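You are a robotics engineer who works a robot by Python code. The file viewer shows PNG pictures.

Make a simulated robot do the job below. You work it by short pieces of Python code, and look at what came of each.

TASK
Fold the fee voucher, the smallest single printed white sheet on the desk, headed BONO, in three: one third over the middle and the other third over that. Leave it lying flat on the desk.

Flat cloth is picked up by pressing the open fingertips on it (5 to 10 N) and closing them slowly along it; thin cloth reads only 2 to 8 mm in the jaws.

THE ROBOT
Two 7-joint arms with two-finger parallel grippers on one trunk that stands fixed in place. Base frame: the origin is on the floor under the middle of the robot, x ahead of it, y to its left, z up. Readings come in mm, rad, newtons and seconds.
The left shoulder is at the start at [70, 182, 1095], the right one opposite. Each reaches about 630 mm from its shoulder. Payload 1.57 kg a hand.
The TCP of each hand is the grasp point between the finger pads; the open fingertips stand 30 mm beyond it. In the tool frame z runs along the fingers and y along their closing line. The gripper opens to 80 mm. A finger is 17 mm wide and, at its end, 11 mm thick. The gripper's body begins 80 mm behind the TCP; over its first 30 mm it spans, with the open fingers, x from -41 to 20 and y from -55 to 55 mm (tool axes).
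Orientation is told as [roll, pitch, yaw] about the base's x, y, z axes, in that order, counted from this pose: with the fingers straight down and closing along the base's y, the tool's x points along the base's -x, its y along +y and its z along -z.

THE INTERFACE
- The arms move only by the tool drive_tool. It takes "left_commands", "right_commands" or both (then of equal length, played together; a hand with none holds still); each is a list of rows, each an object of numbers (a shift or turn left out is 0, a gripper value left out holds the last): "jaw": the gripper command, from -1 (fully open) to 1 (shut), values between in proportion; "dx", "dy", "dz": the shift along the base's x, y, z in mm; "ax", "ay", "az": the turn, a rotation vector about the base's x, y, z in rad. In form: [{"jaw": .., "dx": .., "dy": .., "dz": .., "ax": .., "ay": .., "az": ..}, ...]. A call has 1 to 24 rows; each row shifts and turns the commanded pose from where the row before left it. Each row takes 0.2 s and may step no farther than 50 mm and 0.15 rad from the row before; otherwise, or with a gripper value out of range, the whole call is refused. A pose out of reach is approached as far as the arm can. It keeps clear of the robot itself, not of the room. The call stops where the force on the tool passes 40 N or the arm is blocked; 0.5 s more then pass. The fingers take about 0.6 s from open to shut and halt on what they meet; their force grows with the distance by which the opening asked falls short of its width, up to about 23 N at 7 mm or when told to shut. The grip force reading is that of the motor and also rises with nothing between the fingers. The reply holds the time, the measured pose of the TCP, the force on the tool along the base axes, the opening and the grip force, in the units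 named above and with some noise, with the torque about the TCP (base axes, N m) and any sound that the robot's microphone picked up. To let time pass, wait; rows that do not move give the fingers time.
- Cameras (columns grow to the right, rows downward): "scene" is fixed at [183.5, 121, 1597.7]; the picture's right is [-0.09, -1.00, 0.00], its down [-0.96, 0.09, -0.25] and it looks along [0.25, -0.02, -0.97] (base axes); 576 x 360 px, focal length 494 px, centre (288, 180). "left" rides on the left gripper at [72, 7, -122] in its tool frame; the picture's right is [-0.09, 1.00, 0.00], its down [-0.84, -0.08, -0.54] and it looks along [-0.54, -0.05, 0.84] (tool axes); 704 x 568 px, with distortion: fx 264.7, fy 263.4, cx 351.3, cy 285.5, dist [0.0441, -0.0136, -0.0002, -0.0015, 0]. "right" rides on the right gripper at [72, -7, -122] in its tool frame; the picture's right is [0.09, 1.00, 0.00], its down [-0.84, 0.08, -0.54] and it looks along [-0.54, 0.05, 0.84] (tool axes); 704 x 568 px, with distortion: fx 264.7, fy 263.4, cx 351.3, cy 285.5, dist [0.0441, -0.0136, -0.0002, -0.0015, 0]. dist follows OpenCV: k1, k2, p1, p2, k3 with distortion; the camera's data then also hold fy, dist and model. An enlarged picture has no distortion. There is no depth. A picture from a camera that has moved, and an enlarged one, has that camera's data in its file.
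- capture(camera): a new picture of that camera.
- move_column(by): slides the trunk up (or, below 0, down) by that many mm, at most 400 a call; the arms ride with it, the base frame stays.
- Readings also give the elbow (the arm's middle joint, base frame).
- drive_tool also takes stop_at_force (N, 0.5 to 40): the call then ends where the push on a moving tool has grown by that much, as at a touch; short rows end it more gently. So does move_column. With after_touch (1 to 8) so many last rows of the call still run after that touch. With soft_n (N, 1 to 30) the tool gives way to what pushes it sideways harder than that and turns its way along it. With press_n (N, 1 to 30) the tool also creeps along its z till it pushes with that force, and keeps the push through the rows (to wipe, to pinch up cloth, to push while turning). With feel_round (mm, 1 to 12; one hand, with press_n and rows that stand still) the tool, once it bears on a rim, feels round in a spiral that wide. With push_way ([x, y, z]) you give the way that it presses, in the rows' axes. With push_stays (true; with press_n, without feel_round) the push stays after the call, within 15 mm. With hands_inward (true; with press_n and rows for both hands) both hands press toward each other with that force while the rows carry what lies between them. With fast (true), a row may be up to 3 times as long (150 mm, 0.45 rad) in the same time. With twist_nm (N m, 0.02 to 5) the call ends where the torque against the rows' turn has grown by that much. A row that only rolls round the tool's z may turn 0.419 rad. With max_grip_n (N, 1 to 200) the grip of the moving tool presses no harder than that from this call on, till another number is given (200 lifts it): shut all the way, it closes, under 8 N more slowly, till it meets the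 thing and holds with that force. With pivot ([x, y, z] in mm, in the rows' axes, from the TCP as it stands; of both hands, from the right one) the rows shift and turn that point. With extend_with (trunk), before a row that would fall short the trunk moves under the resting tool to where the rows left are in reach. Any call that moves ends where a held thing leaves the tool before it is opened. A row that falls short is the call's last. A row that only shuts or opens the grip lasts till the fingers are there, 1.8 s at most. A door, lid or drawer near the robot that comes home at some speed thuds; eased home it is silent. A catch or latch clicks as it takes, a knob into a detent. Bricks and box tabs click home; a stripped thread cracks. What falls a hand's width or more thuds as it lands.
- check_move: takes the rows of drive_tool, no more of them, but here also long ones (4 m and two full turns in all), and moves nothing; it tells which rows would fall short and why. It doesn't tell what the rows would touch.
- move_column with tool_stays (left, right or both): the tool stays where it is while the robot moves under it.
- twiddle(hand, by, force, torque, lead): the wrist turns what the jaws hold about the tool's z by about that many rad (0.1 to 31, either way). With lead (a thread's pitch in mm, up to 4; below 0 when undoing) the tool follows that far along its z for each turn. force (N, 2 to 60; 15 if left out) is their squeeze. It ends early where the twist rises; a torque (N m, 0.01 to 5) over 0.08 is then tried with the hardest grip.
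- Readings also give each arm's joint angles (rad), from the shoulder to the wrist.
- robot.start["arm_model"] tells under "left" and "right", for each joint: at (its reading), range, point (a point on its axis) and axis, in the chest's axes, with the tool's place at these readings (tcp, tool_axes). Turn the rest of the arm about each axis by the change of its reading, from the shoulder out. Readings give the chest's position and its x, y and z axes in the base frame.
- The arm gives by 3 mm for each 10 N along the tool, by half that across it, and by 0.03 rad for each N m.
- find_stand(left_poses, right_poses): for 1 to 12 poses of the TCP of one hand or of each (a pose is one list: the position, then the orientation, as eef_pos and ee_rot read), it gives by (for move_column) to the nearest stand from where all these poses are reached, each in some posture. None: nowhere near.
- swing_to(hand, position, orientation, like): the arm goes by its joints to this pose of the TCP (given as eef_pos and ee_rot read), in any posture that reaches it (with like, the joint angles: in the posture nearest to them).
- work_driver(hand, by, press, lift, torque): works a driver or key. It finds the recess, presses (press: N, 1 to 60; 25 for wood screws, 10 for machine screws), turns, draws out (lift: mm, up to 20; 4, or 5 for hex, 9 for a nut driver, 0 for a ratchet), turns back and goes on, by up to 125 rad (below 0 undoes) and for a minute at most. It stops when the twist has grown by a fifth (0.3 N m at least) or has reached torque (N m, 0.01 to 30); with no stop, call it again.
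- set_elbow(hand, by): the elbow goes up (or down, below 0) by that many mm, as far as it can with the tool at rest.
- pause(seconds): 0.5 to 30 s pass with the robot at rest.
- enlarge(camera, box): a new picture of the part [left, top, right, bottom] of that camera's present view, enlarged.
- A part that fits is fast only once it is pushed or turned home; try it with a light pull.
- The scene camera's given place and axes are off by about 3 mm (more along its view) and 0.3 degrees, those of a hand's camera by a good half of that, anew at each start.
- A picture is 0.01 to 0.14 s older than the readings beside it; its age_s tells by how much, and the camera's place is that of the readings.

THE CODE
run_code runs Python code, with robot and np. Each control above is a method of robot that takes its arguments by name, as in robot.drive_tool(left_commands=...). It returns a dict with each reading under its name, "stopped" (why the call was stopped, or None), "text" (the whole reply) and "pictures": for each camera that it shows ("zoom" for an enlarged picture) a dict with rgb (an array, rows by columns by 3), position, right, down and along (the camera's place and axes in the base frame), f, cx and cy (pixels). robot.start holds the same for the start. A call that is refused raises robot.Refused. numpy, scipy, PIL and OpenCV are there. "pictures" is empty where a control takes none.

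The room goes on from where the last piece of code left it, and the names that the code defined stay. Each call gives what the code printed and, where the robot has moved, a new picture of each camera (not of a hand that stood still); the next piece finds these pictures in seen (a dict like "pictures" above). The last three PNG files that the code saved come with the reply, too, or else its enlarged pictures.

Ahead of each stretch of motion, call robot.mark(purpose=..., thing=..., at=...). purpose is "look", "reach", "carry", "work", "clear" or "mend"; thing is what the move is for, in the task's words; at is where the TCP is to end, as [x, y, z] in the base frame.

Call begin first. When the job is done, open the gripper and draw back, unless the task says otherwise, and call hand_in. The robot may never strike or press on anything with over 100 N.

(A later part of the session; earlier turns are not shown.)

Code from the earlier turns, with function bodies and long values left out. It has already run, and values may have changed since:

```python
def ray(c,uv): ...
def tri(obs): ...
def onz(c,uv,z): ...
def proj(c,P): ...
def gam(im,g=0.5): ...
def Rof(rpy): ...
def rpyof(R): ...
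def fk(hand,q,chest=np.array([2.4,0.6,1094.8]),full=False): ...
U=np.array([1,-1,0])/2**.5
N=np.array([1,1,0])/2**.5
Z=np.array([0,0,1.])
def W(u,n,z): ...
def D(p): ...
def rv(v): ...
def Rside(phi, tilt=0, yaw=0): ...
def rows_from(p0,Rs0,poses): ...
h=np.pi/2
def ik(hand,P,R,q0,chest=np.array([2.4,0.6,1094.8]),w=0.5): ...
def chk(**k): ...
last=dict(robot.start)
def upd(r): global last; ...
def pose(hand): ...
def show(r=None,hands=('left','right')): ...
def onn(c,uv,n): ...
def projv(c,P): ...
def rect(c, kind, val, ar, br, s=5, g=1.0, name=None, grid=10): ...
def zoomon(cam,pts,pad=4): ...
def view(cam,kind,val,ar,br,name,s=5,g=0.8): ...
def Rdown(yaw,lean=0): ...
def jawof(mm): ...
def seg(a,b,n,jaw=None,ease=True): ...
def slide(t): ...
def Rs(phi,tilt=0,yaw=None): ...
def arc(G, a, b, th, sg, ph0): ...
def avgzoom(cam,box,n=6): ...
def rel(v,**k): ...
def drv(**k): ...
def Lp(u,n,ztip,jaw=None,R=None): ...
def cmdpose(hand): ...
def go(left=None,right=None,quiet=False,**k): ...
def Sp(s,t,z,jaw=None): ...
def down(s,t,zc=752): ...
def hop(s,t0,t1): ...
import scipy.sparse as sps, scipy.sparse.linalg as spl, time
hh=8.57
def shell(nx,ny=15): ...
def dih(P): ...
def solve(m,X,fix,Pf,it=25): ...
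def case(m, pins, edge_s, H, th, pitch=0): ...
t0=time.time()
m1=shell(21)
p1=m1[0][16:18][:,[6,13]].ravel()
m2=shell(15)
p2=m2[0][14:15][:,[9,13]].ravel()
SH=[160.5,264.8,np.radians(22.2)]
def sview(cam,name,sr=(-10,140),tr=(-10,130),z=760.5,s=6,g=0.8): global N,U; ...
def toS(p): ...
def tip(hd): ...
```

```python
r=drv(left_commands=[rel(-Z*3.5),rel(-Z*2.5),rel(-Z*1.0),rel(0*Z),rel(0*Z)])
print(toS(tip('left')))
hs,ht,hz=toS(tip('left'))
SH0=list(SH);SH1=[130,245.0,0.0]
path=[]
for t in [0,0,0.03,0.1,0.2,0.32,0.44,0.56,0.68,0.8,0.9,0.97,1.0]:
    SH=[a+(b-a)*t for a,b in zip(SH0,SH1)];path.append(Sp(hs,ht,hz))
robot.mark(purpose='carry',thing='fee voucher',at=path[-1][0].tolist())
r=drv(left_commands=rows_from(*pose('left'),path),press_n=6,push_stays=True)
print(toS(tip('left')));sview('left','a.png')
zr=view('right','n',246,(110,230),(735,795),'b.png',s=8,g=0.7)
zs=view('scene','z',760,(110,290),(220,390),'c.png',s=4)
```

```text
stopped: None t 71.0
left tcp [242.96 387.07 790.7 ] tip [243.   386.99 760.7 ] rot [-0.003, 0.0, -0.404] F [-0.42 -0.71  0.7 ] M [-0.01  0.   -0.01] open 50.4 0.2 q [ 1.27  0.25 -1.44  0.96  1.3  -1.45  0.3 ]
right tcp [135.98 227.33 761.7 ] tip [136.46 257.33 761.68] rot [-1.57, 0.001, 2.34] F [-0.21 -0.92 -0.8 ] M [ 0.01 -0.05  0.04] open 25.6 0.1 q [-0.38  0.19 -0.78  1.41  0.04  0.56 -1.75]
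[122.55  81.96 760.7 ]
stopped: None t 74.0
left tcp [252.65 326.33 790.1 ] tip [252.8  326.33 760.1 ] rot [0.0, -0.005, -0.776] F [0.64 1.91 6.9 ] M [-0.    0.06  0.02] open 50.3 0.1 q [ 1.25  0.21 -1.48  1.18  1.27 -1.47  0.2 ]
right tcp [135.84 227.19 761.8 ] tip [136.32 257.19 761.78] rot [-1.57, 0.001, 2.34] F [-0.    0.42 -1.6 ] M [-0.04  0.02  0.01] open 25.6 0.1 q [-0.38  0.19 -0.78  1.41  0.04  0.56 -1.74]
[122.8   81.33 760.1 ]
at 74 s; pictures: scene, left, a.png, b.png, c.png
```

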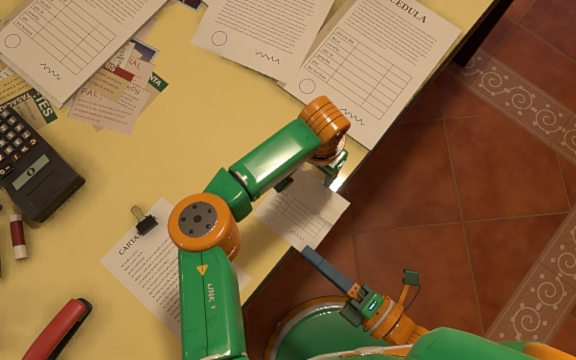

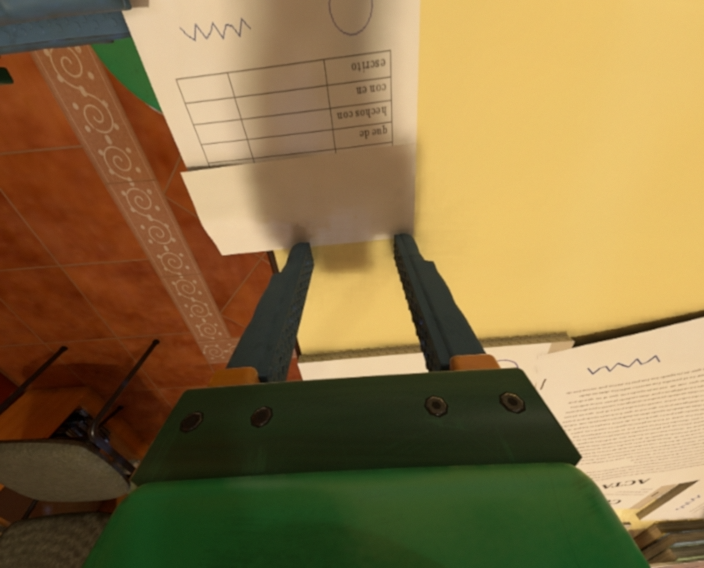

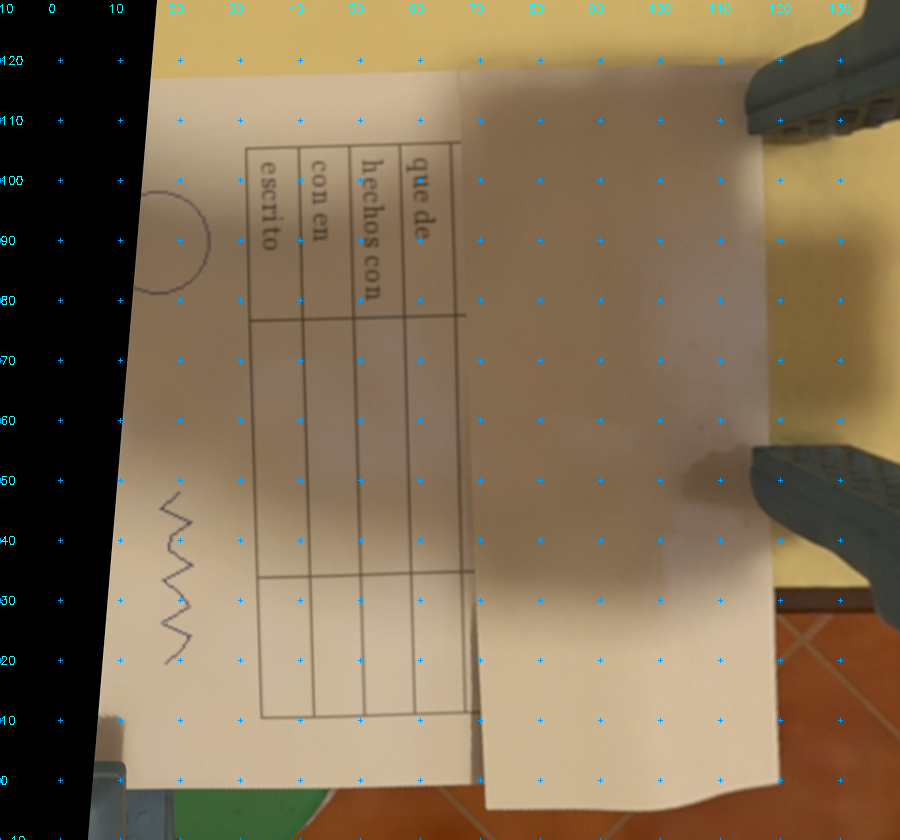

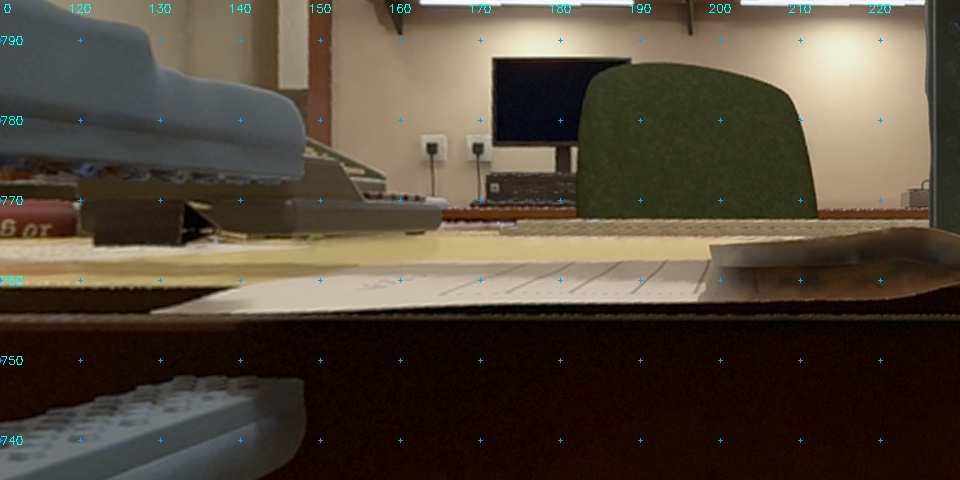

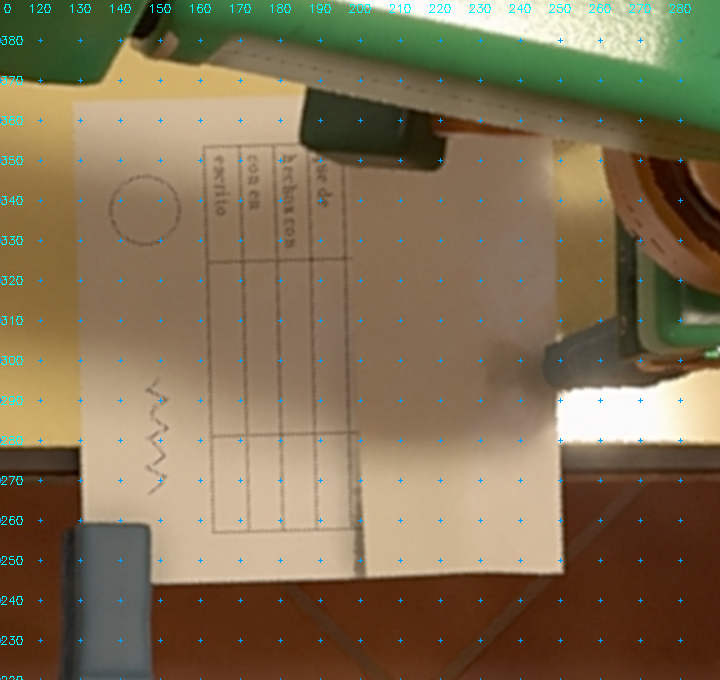

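```python
SH=[131.2,243.6,np.radians(1.5)];YS=SH[2];Us=rv(Z*YS)@U;Ns=rv(Z*YS)@N
def Sw(s,t,z): return W(SH[0],SH[1],z)+rv(Z*SH[2])@(U*s+N*t)
G=Sw(10,24.3-30,761)
robot.mark(purpose='reach',thing='fee voucher, bottom third',at=G.tolist())
r=go(right=seg(pose('right'),(G,Rs(h)),3))
r=drv(right_commands=[dict(jaw=1.0)])
G2=pose('right')[0].copy();R2=pose('right')[1].copy();print(toS(G2),toS(tip('right')))
gs=toS(tip('right'))[0];a2=58.5-gs
zs=view('scene','z',760,(110,190),(220,300),'c.png',s=7)
ths=np.radians([3,9,16,24,32,40,48,56,64,72,80,88,96,104,112,120,127,132])
path=[arc(G2,a2,30,t,-1,h) for t in ths]
print(chk(right_commands=rows_from(*pose('right'),path+[arc(G2,a2,12,np.radians(163),-1,h)])))
robot.mark(purpose='work',thing='fee voucher, fold bottom third over the first',at=Sw(104,-6,780).tolist())
if 0.8<last['right_opening']<3:
    r=go(right=path);show(None,['left'])
zr=view('right','n',245,(130,290),(740,850),'b.png',s=5,g=0.7)
sview('left','a.png',s=5)
```

```text
stopped: None t 74.9
right tcp [141.07 237.52 760.8 ] tip [140.17 267.5  760.81] rot [-1.571, -0.002, 2.386] F [ 0.07 -0.21  0.2 ] M [-0.01  0.   -0.04] open 25.6 0.0 q [-0.3   0.21 -0.82  1.4   0.04  0.54 -1.68]
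stopped: None t 75.5
left tcp [252.65 326.19 790.1 ] tip [252.74 326.22 760.1 ] rot [0.001, -0.003, -0.776] F [0.35 1.48 6.  ] M [-0.    0.01  0.01] open 50.3 0.1 q [ 1.25  0.21 -1.48  1.19  1.27 -1.47  0.19]
right tcp [141.28 237.59 761.8 ] tip [140.39 267.57 761.81] rot [-1.571, -0.002, 2.386] F [ 0.28 -0.42  0.5 ] M [ 0.04 -0.03  0.02] open 1.4 22.9 q [-0.3   0.21 -0.82  1.4   0.04  0.53 -1.68]
[  9.92  -6.27 761.8 ] [  9.81  23.73 761.81]
every row is in reach
stopped: None t 79.5
right tcp [213.9 239.5 818.2] tip [213.21 269.49 818.16] rot [1.569, -0.839, -0.761] F [ 0.07  0.21 -1.  ] M [-0.01 -0.06 -0.02] open 1.4 23.2 q [ 0.02  0.62 -1.11  1.78  1.    0.43  0.07]
left tcp [252.72 326.12 790.1 ] tip [252.81 326.15 760.1 ] rot [0.001, -0.003, -0.776] F [0.   1.13 5.8 ] M [-0.04  0.08  0.  ] open 50.3 0.0 q [ 1.25  0.21 -1.48  1.19  1.26 -1.47  0.19]
at 80 s; pictures: scene, right, c.png, b.png, a.png
```

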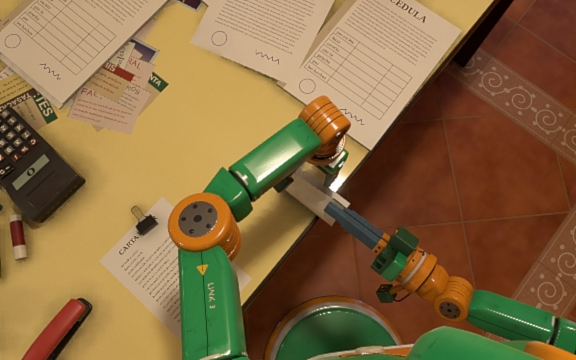

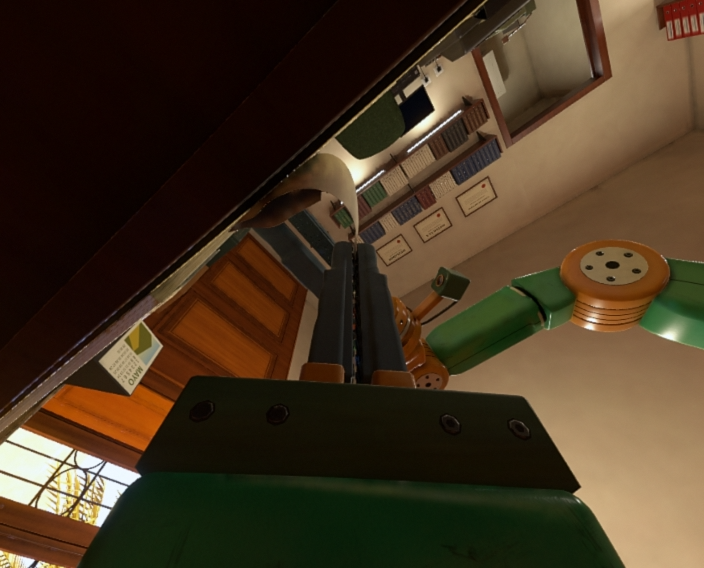

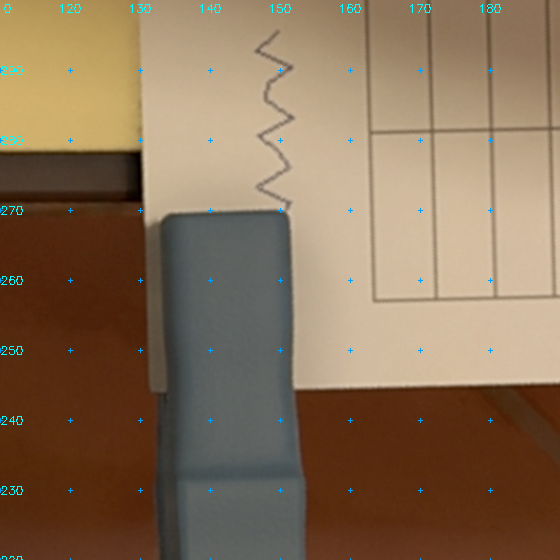

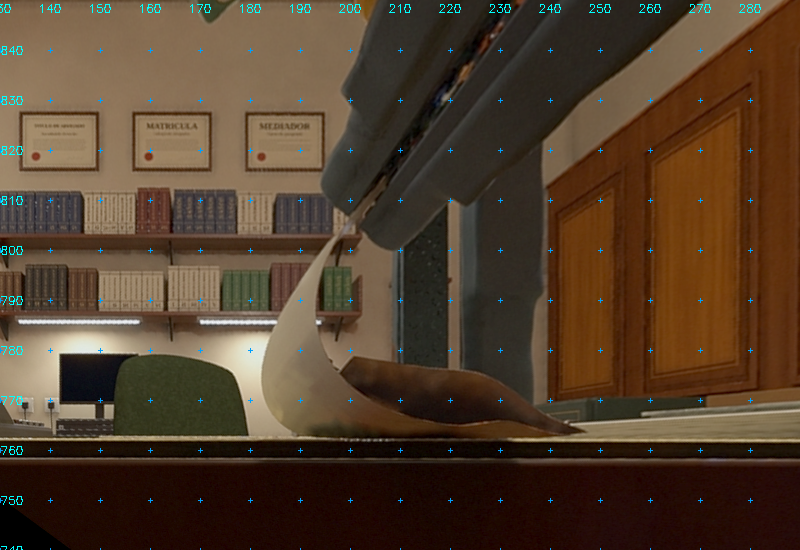

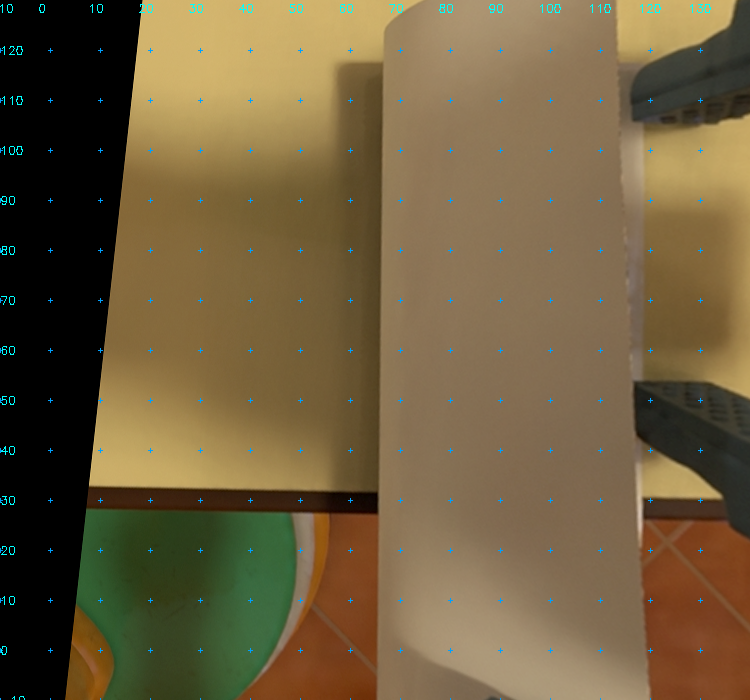

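```python
gt=toS(G2)[1]
def Rc(s,z,th,dt=0,tilt=0): return (Sw(s,gt+dt,z),Rs(h+np.radians(th),tilt))
print(toS(pose('right')[0]))
path=[Rc(85,817,135),Rc(90,813.5,141),Rc(95,808,147),Rc(99,802,153),Rc(102,795.5,158),Rc(103.5,789.5,161.5),Rc(104,785,163),Rc(104,783,163)]
r=go(right=path);show(None,['left']);print(toS(tip('right')))
zr=view('right','n',245,(160,270),(745,825),'b.png',s=8,g=0.7)
sview('left','a.png',sr=(30,150),tr=(-30,140),s=5)
zs=view('scene','z',760,(150,290),(220,390),'c.png',s=4)
```

```text
[ 82.56  -6.27 818.2 ]
stopped: None t 81.6
right tcp [234.76 239.99 783.6 ] tip [233.86 269.98 783.55] rot [1.569, -0.297, -0.755] F [ 0.07 -2.19  0.4 ] M [ 0.    0.   -0.04] open 1.4 22.8 q [ 0.22  0.61 -1.35  1.53  0.99  0.65  0.8 ]
left tcp [252.72 326.12 790.1 ] tip [252.81 326.15 760.1 ] rot [0.001, -0.003, -0.776] F [-0.07  1.06  6.3 ] M [-0.05  0.02 -0.02] open 50.3 0.0 q [ 1.25  0.21 -1.48  1.19  1.26 -1.47  0.2 ]
[103.32  23.68 783.55]
at 82 s; pictures: scene, right, b.png, a.png, c.png
```

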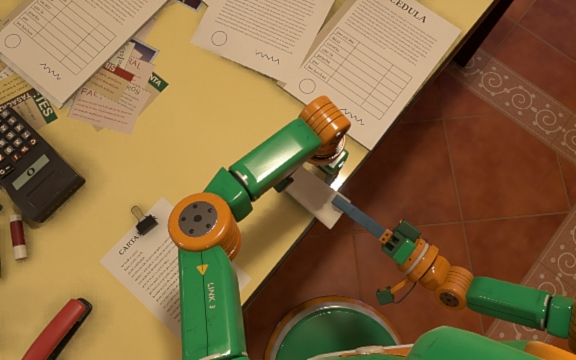

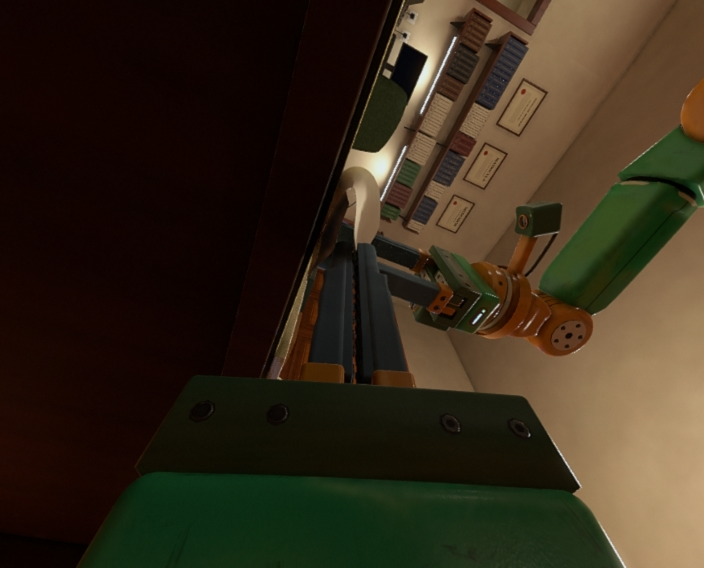

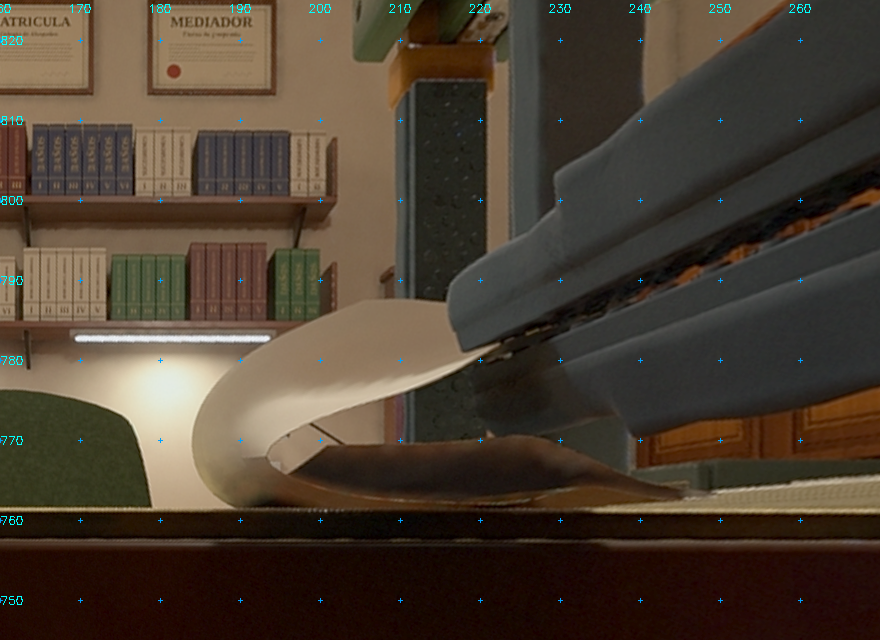

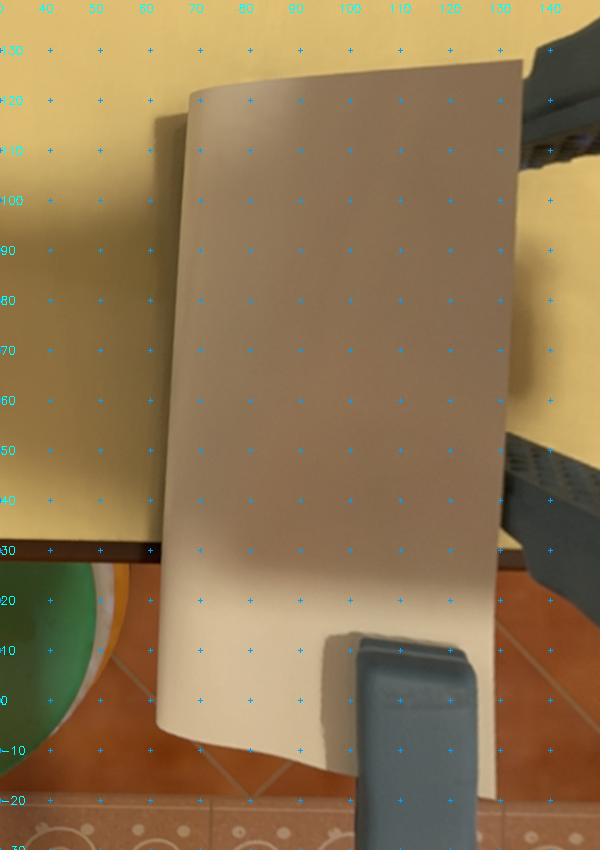

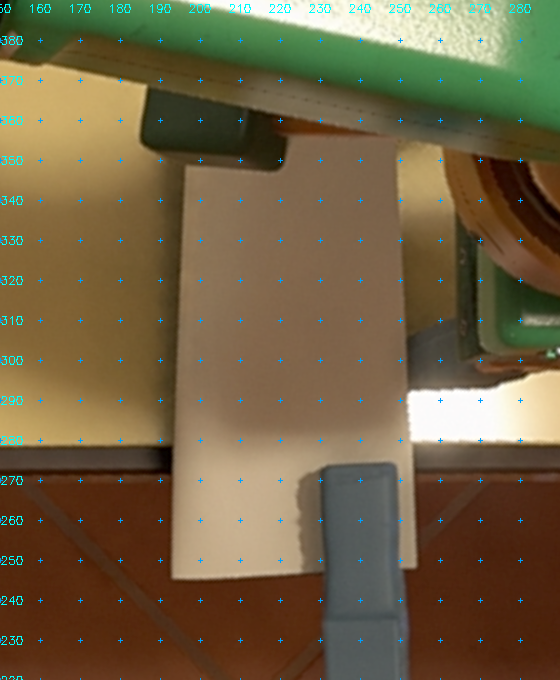

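```python
def Rc2(s,z,th,tilt,t=12):
    R=Rs(h+np.radians(th),np.radians(tilt));return (Sw(s,t,z)-18.3*R[:,2],R)
robot.mark(purpose='carry',thing='fee voucher',at=(pose('left')[0]+N*46).tolist())
pl0=pose('left')[0].copy();SH0=list(SH)
fr=np.array([0.03,0.1,0.2,0.32,0.45,0.58,0.7,0.81,0.9,0.97,1.0]);path=[]
for f in fr:
    SH=[SH0[0],SH0[1]+45.3*f,SH0[2]];path.append(Rc2(103.3-0.8*f,783.5-3*f,163-2*f,8*f))
Lr=[rel(N*46*x) for x in np.diff(np.r_[0,fr])];Lr[0]['dz']=-0.4
Rr=rows_from(*pose('right'),path)
print(chk(left_commands=Lr,right_commands=Rr))
r=drv(left_commands=Lr,right_commands=Rr)
d=D(pose('left')[0]-pl0);SH=[SH0[0]+d[0],SH0[1]+d[1],SH0[2]];print(d,toS(tip('right')))
zr=view('right','n',SH[1]+1.5,(160,270),(745,825),'b.png',s=8,g=0.7)
sview('left','a.png',sr=(30,150),tr=(-30,140),s=5)
zs=view('scene','z',760,(150,290),(260,430),'c.png',s=4)
```

```text
every row is in reach
stopped: None t 84.7
left tcp [253.5  373.14 791.4 ] tip [253.59 373.17 761.4 ] rot [0.001, -0.003, -0.776] F [-0.64 -1.34  8.2 ] M [-0.07  0.04  0.05] open 50.3 0.0 q [ 1.27  0.2  -1.45  0.94  1.29 -1.44 -0.04]
right tcp [233.56 286.02 783.  ] tip [232.75 315.74 778.99] rot [1.429, -0.329, -0.712] F [-0.21 -0.49  0.2 ] M [ 0.    0.   -0.01] open 1.4 22.6 q [ 0.19  0.47 -1.12  1.57  1.19  0.27  0.48]
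[ 0.78 47.02  1.3 ] [101.39  22.48 778.99]
at 85 s; pictures: scene, right, left, b.png, a.png, c.png
```

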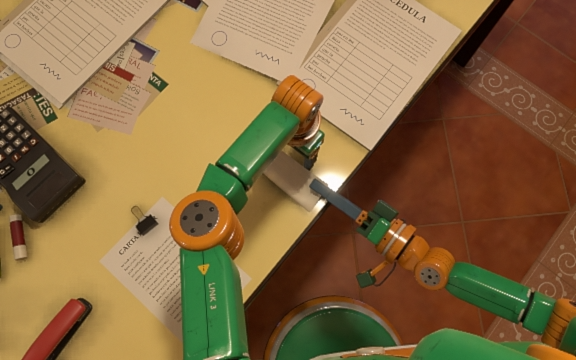

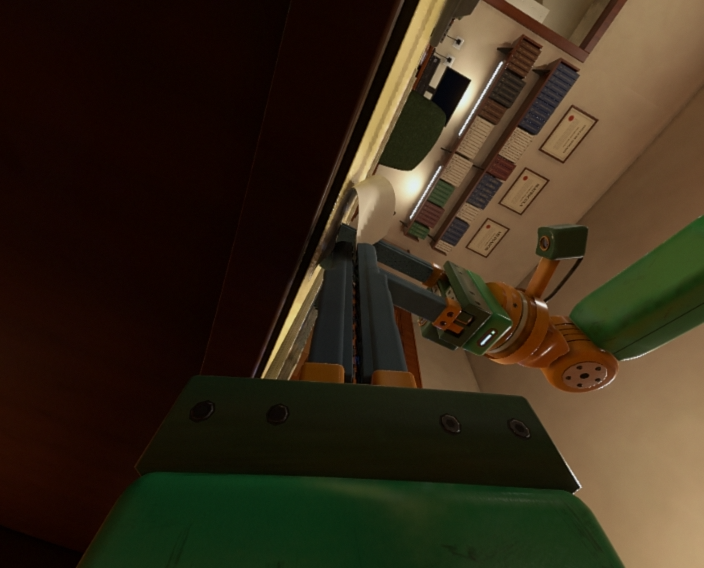

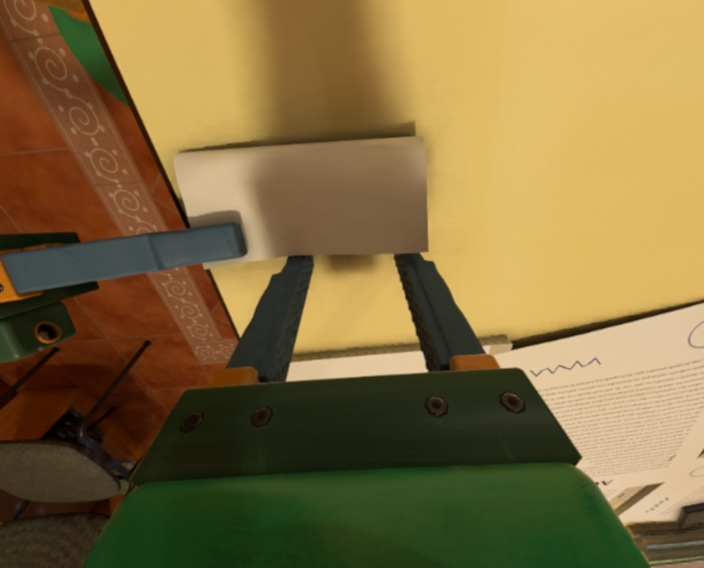

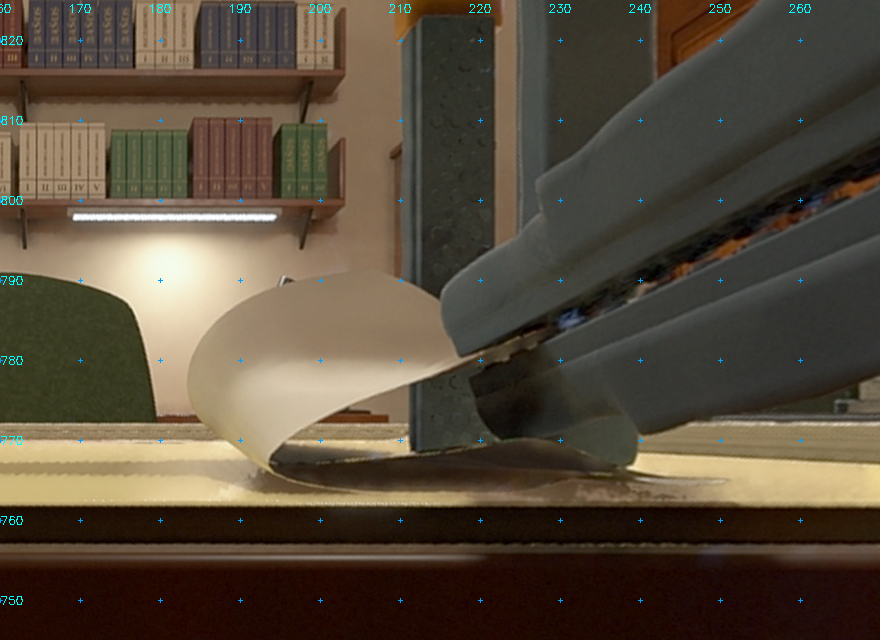

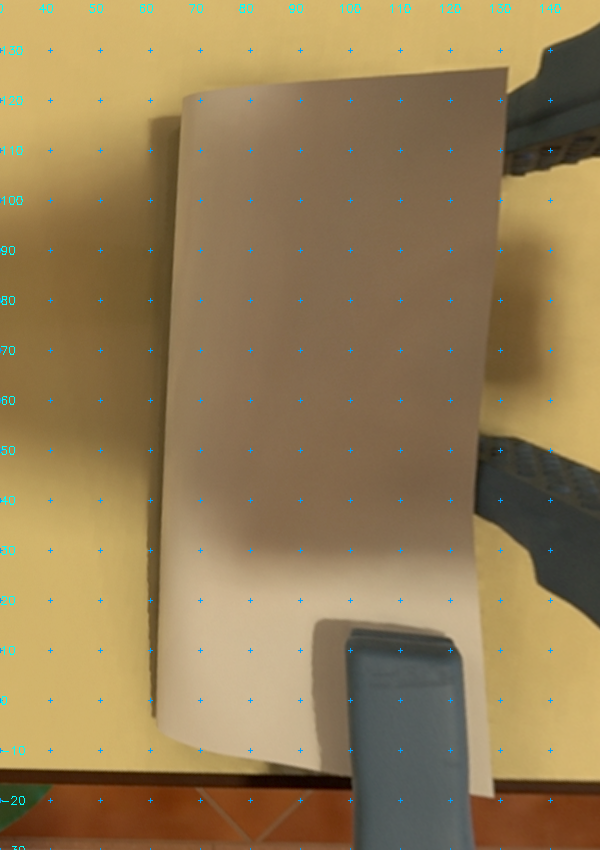

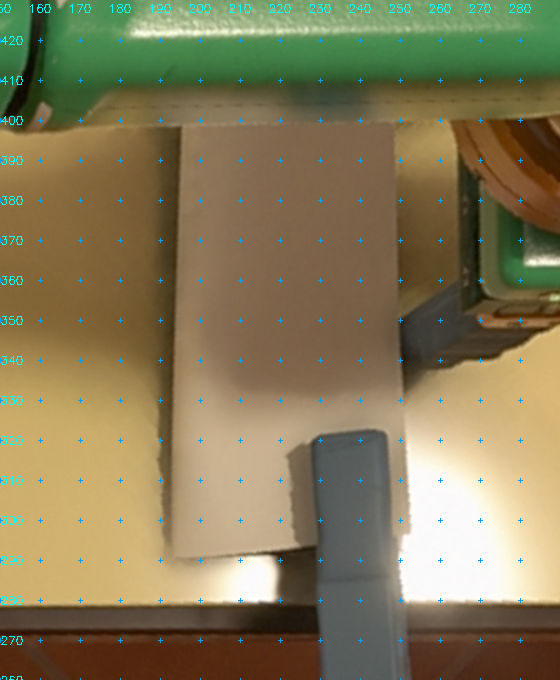

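```python
robot.mark(purpose='work',thing='fee voucher, crease the second fold',at=Sp(61,48,761)[0].tolist())
r=drv(right_commands=[rel(-Z*1.0+U*0.3+N*0.3)]*3+[rel(-Z*0.9)]*6,stop_at_force=3)
r=drv(right_commands=[rel(-Z*1.3),rel(0*Z),rel(0*Z),rel(0*Z)])
print(toS(tip('right')))
zr=view('right','n',SH[1]+1.5,(160,270),(745,825),'c.png',s=8,g=0.7)
s0,t0_,_=toS(tip('left'));print(s0,t0_)
path=[Sp(s0,t0_,763),Sp(s0+1,t0_,771),Sp(s0+7,t0_-2,785),Sp(s0+10,74,803,jawof(25)),Sp(s0+5,62,818,jawof(0)),Sp(108,53,823),Sp(86,49,817),Sp(69,48,804),Sp(62,48,792),Sp(61,48,785)]
print(chk(left_commands=rows_from(*cmdpose('left'),path+[Sp(61,48,762)])))
r=go(left=path);show(None,['right']);print(toS(tip('left')))
zr=view('right','n',SH[1]+1.5,(160,270),(745,825),'b.png',s=8,g=0.7)
sview('left','a.png',sr=(30,150),tr=(-30,140),s=5)
```

```text
stopped: stopped in row 7 (right hand): the force on the tool changed by as much as was asked; the commanded pose now lies on the row's line, as far along as the tool got t 86.6
left tcp [253.85 372.93 790.9 ] tip [253.94 372.96 760.9 ] rot [0.001, -0.003, -0.776] F [ 0.71 -1.13  0.1 ] M [ 0.01 -0.01  0.01] open 50.4 0.2 q [ 1.27  0.2  -1.45  0.95  1.29 -1.45 -0.04]
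right tcp [234.12 288.71 778.4 ] tip [233.41 318.43 774.36] rot [1.428, -0.33, -0.715] F [0.49 0.78 2.  ] M [ 0.05 -0.05 -0.02] open 1.4 22.9 q [ 0.21  0.47 -1.15  1.54  1.17  0.3   0.52]
stopped: None t 87.5
left tcp [253.64 372.86 790.9 ] tip [253.73 372.89 760.9 ] rot [0.001, -0.003, -0.776] F [-0.07 -0.21  1.3 ] M [ 0.   -0.01  0.04] open 50.4 0.0 q [ 1.27  0.2  -1.45  0.95  1.29 -1.44 -0.03]
right tcp [234.19 288.64 778.  ] tip [233.45 318.38 774.16] rot [1.435, -0.33, -0.716] F [-0.28  0.42  4.2 ] M [ 0.2  -0.    0.04] open 1.4 23.0 q [ 0.22  0.47 -1.17  1.53  1.16  0.32  0.55]
[102.16  25.1  774.16]
123.86284144444976 79.05038665687384
every row is in reach
stopped: None t 90.0
left tcp [190.92 339.27 812.3 ] tip [191.01 339.21 782.3 ] rot [-0.002, -0.003, -0.762] F [ 0.64 -0.49  0.2 ] M [ 0.02 -0.02  0.01] open 0.1 17.3 q [ 1.22  0.53 -1.4   1.63  1.27 -1.57  0.31]
right tcp [234.26 288.43 778.1 ] tip [233.53 318.17 774.2 ] rot [1.433, -0.329, -0.716] F [0.64 0.49 4.4 ] M [ 0.12 -0.04  0.02] open 1.4 22.8 q [ 0.22  0.47 -1.17  1.53  1.16  0.32  0.55]
[ 60.28  47.03 782.3 ]
at 90 s; pictures: scene, right, left, c.png, b.png, a.png
```

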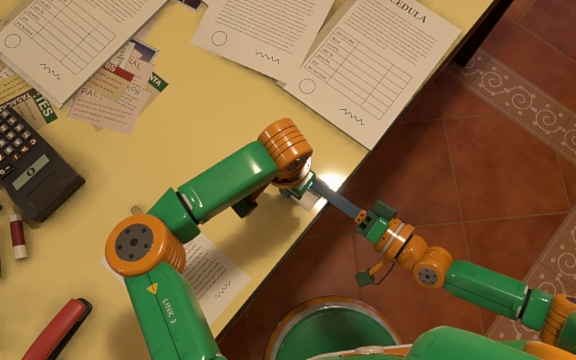

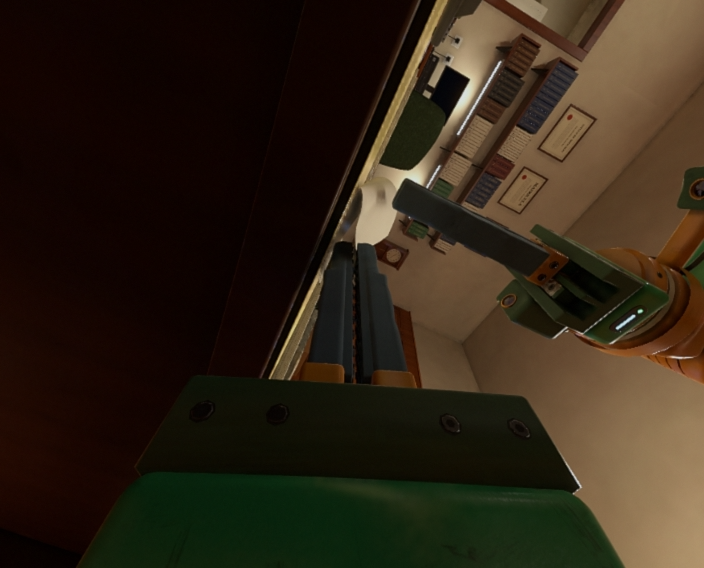

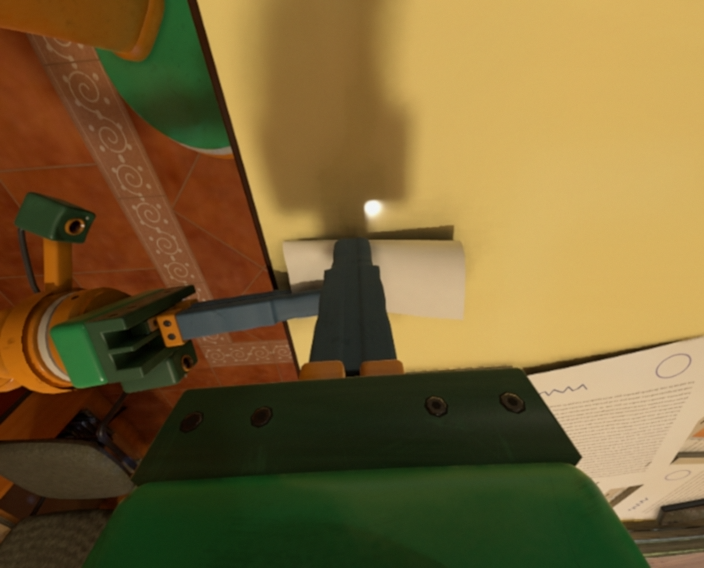

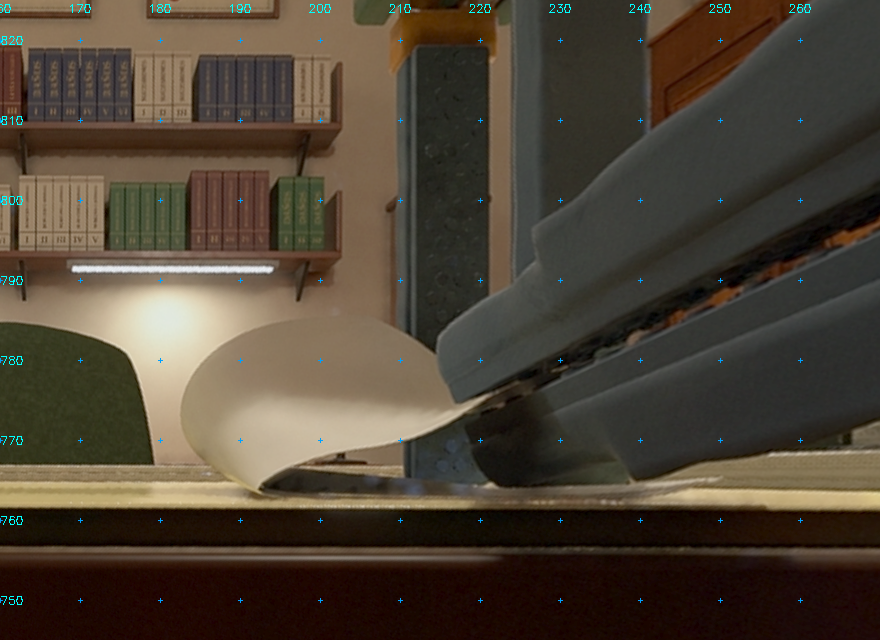

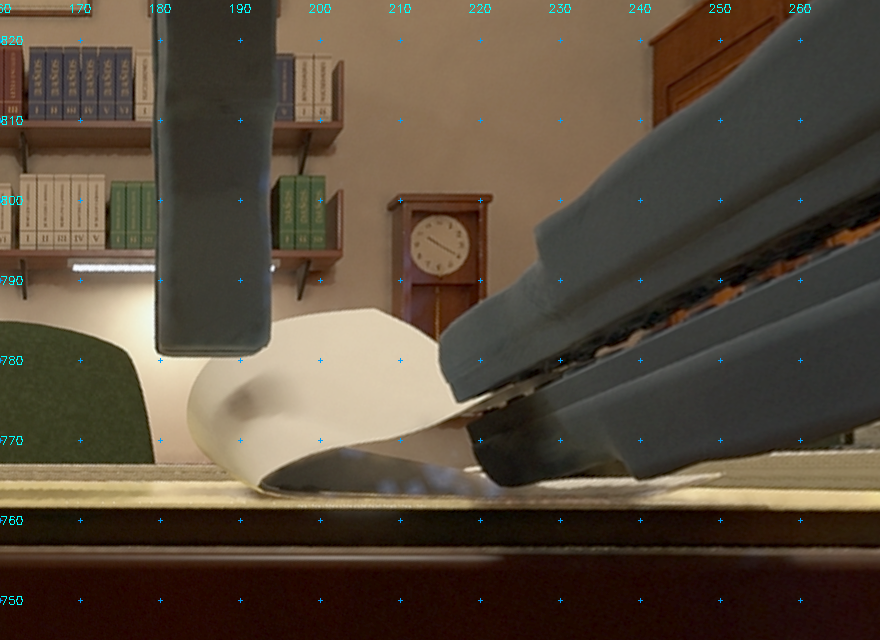

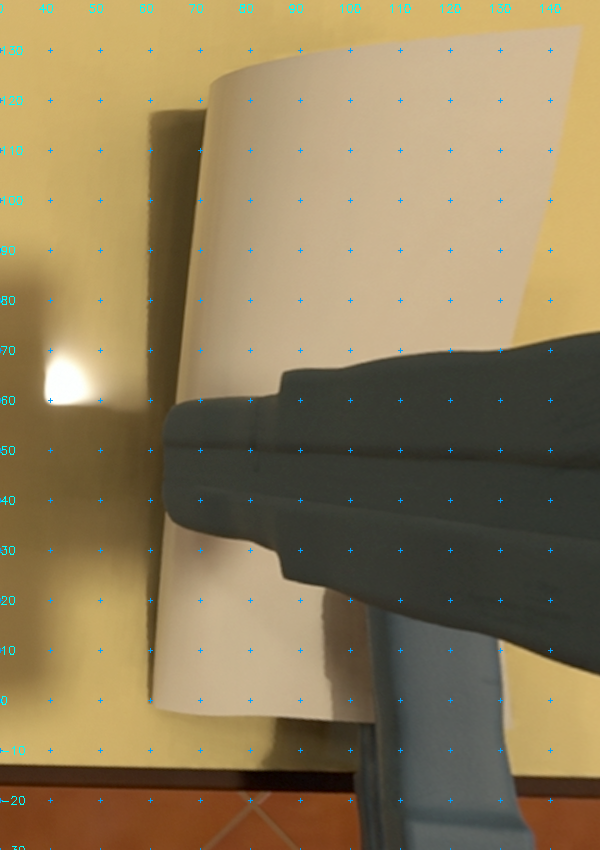

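```python
r=go(left=[Sp(61,47,777),Sp(61.5,47,771),Sp(61.5,47,767),Sp(61.5,47,764.5)]);show(None,['right']);print(toS(tip('left')))
zr=view('right','n',SH[1]+1.5,(160,270),(745,825),'b.png',s=8,g=0.7)
sview('left','a.png',sr=(30,150),tr=(-30,140),s=5)
```

```text
stopped: None t 91.3
left tcp [192.76 341.39 798.3 ] tip [192.79 341.42 768.3 ] rot [0.001, -0.001, -0.76] F [ 0.78 -0.35  0.7 ] M [ 0.02 -0.02  0.03] open 0.1 17.8 q [ 1.19  0.51 -1.42  1.58  1.24 -1.53  0.3 ]
right tcp [234.26 288.43 778.1 ] tip [233.53 318.17 774.2 ] rot [1.433, -0.329, -0.716] F [-0.85  0.14  4.8 ] M [0.14 0.03 0.01] open 1.4 23.4 q [ 0.22  0.47 -1.17  1.52  1.16  0.32  0.55]
[ 62.12  49.19 768.3 ]
at 91 s; pictures: scene, left, b.png, a.png
```

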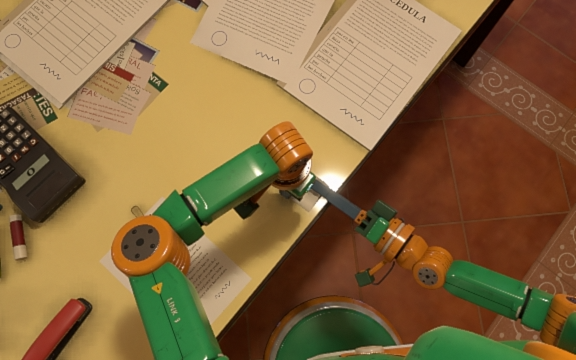

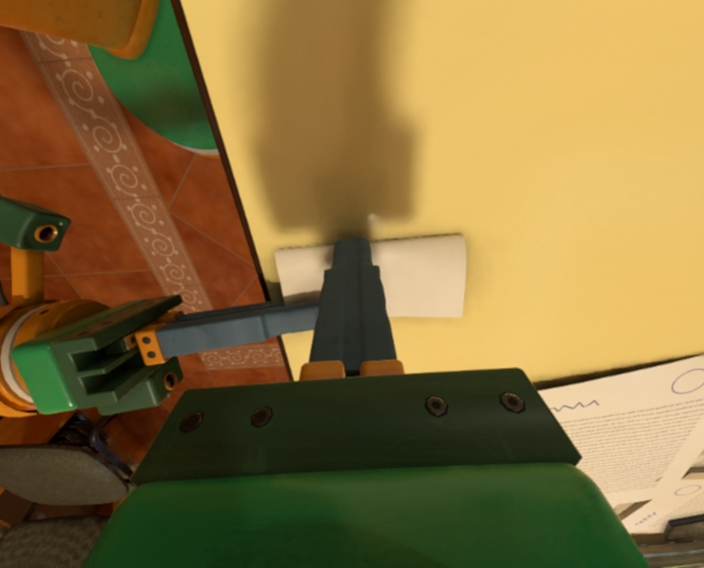

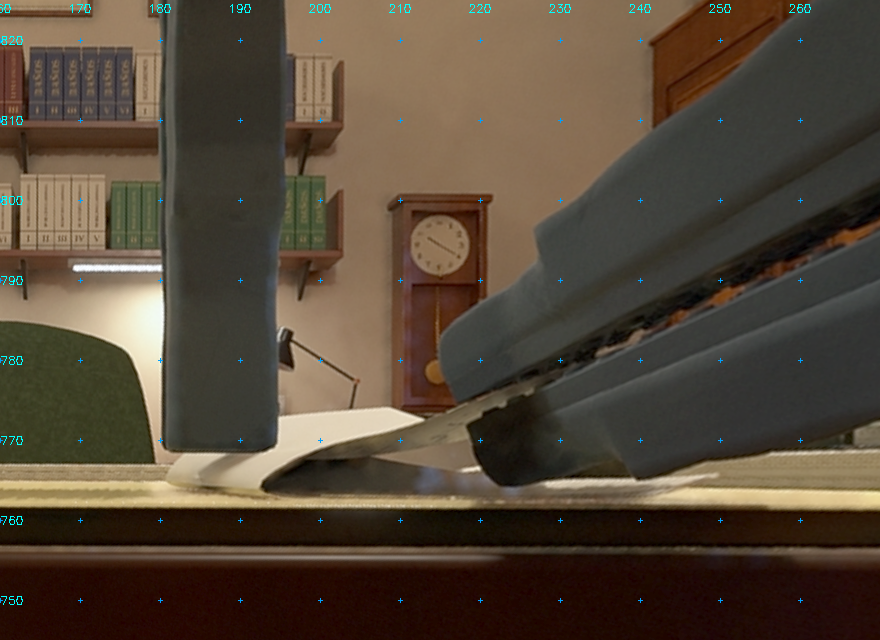

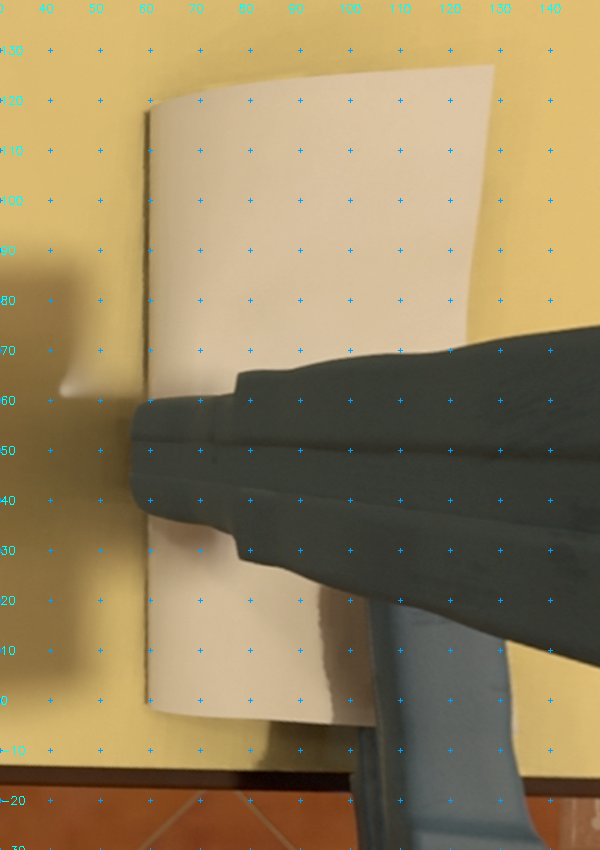

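```python
yv=pose('right')[1][:,1];yv=yv*np.sign(yv[2])
r=drv(left_commands=[rel(-Z*2.5),rel(-Z*2.5),rel(-Z*3),rel(-Z*4),rel(-Z*3.5),rel(0*Z)],
      right_commands=[rel(Z*1.5),rel(yv*5.5+Z*1.0,jaw=jawof(13)),rel(0*Z),rel(0*Z),rel(0*Z),rel(0*Z)])
zr=view('right','n',SH[1]+1.5,(160,270),(745,825),'c.png',s=8,g=0.7)
robot.mark(purpose='clear',thing='fee voucher, bottom third',at=(pose('right')[0]-Ns*62).tolist())
r=drv(right_commands=[rel(-Ns*4),rel(-Ns*9),rel(-Ns*11),rel(-Ns*12),rel(-Ns*12+U*5),rel(-Ns*9+U*12),rel(-Ns*5+U*11),rel(U*4)])
print(toS(tip('left')))
zr=view('right','n',SH[1]+1.5,(160,270),(745,825),'b.png',s=8,g=0.7)
sview('left','a.png',sr=(30,150),tr=(-30,140),s=5)
```

```text
stopped: None t 93.3
left tcp [192.33 340.4  791.  ] tip [192.66 340.59 761.  ] rot [0.006, -0.011, -0.76] F [-1.27  2.55 23.4 ] M [ 0.03 -0.11  0.04] open 0.1 17.4 q [ 1.19  0.51 -1.46  1.57  1.23 -1.49  0.29]
right tcp [232.92 287.93 784.8 ] tip [232.19 317.67 780.9 ] rot [1.433, -0.329, -0.716] F [-0.35 -0.92  0.3 ] M [0.02 0.02 0.  ] open 12.7 0.1 q [ 0.2   0.47 -1.13  1.55  1.18  0.28  0.51]
stopped: None t 95.3
left tcp [192.33 340.4  791.  ] tip [192.63 340.56 761.  ] rot [0.005, -0.01, -0.757] F [-1.41  2.26 23.2 ] M [ 0.03 -0.08  0.03] open 0.1 17.4 q [ 1.19  0.51 -1.46  1.57  1.23 -1.49  0.29]
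right tcp [266.58 226.27 784.9 ] tip [265.78 256.01 781.03] rot [1.434, -0.329, -0.714] F [-0.42  0.14  0.5 ] M [-0.02  0.01  0.  ] open 12.7 0.1 q [ 0.21  0.76 -1.24  1.68  1.07  0.44  0.75]
[ 61.94  48.33 761.  ]
at 95 s; pictures: scene, right, left, c.png, b.png, a.png
```

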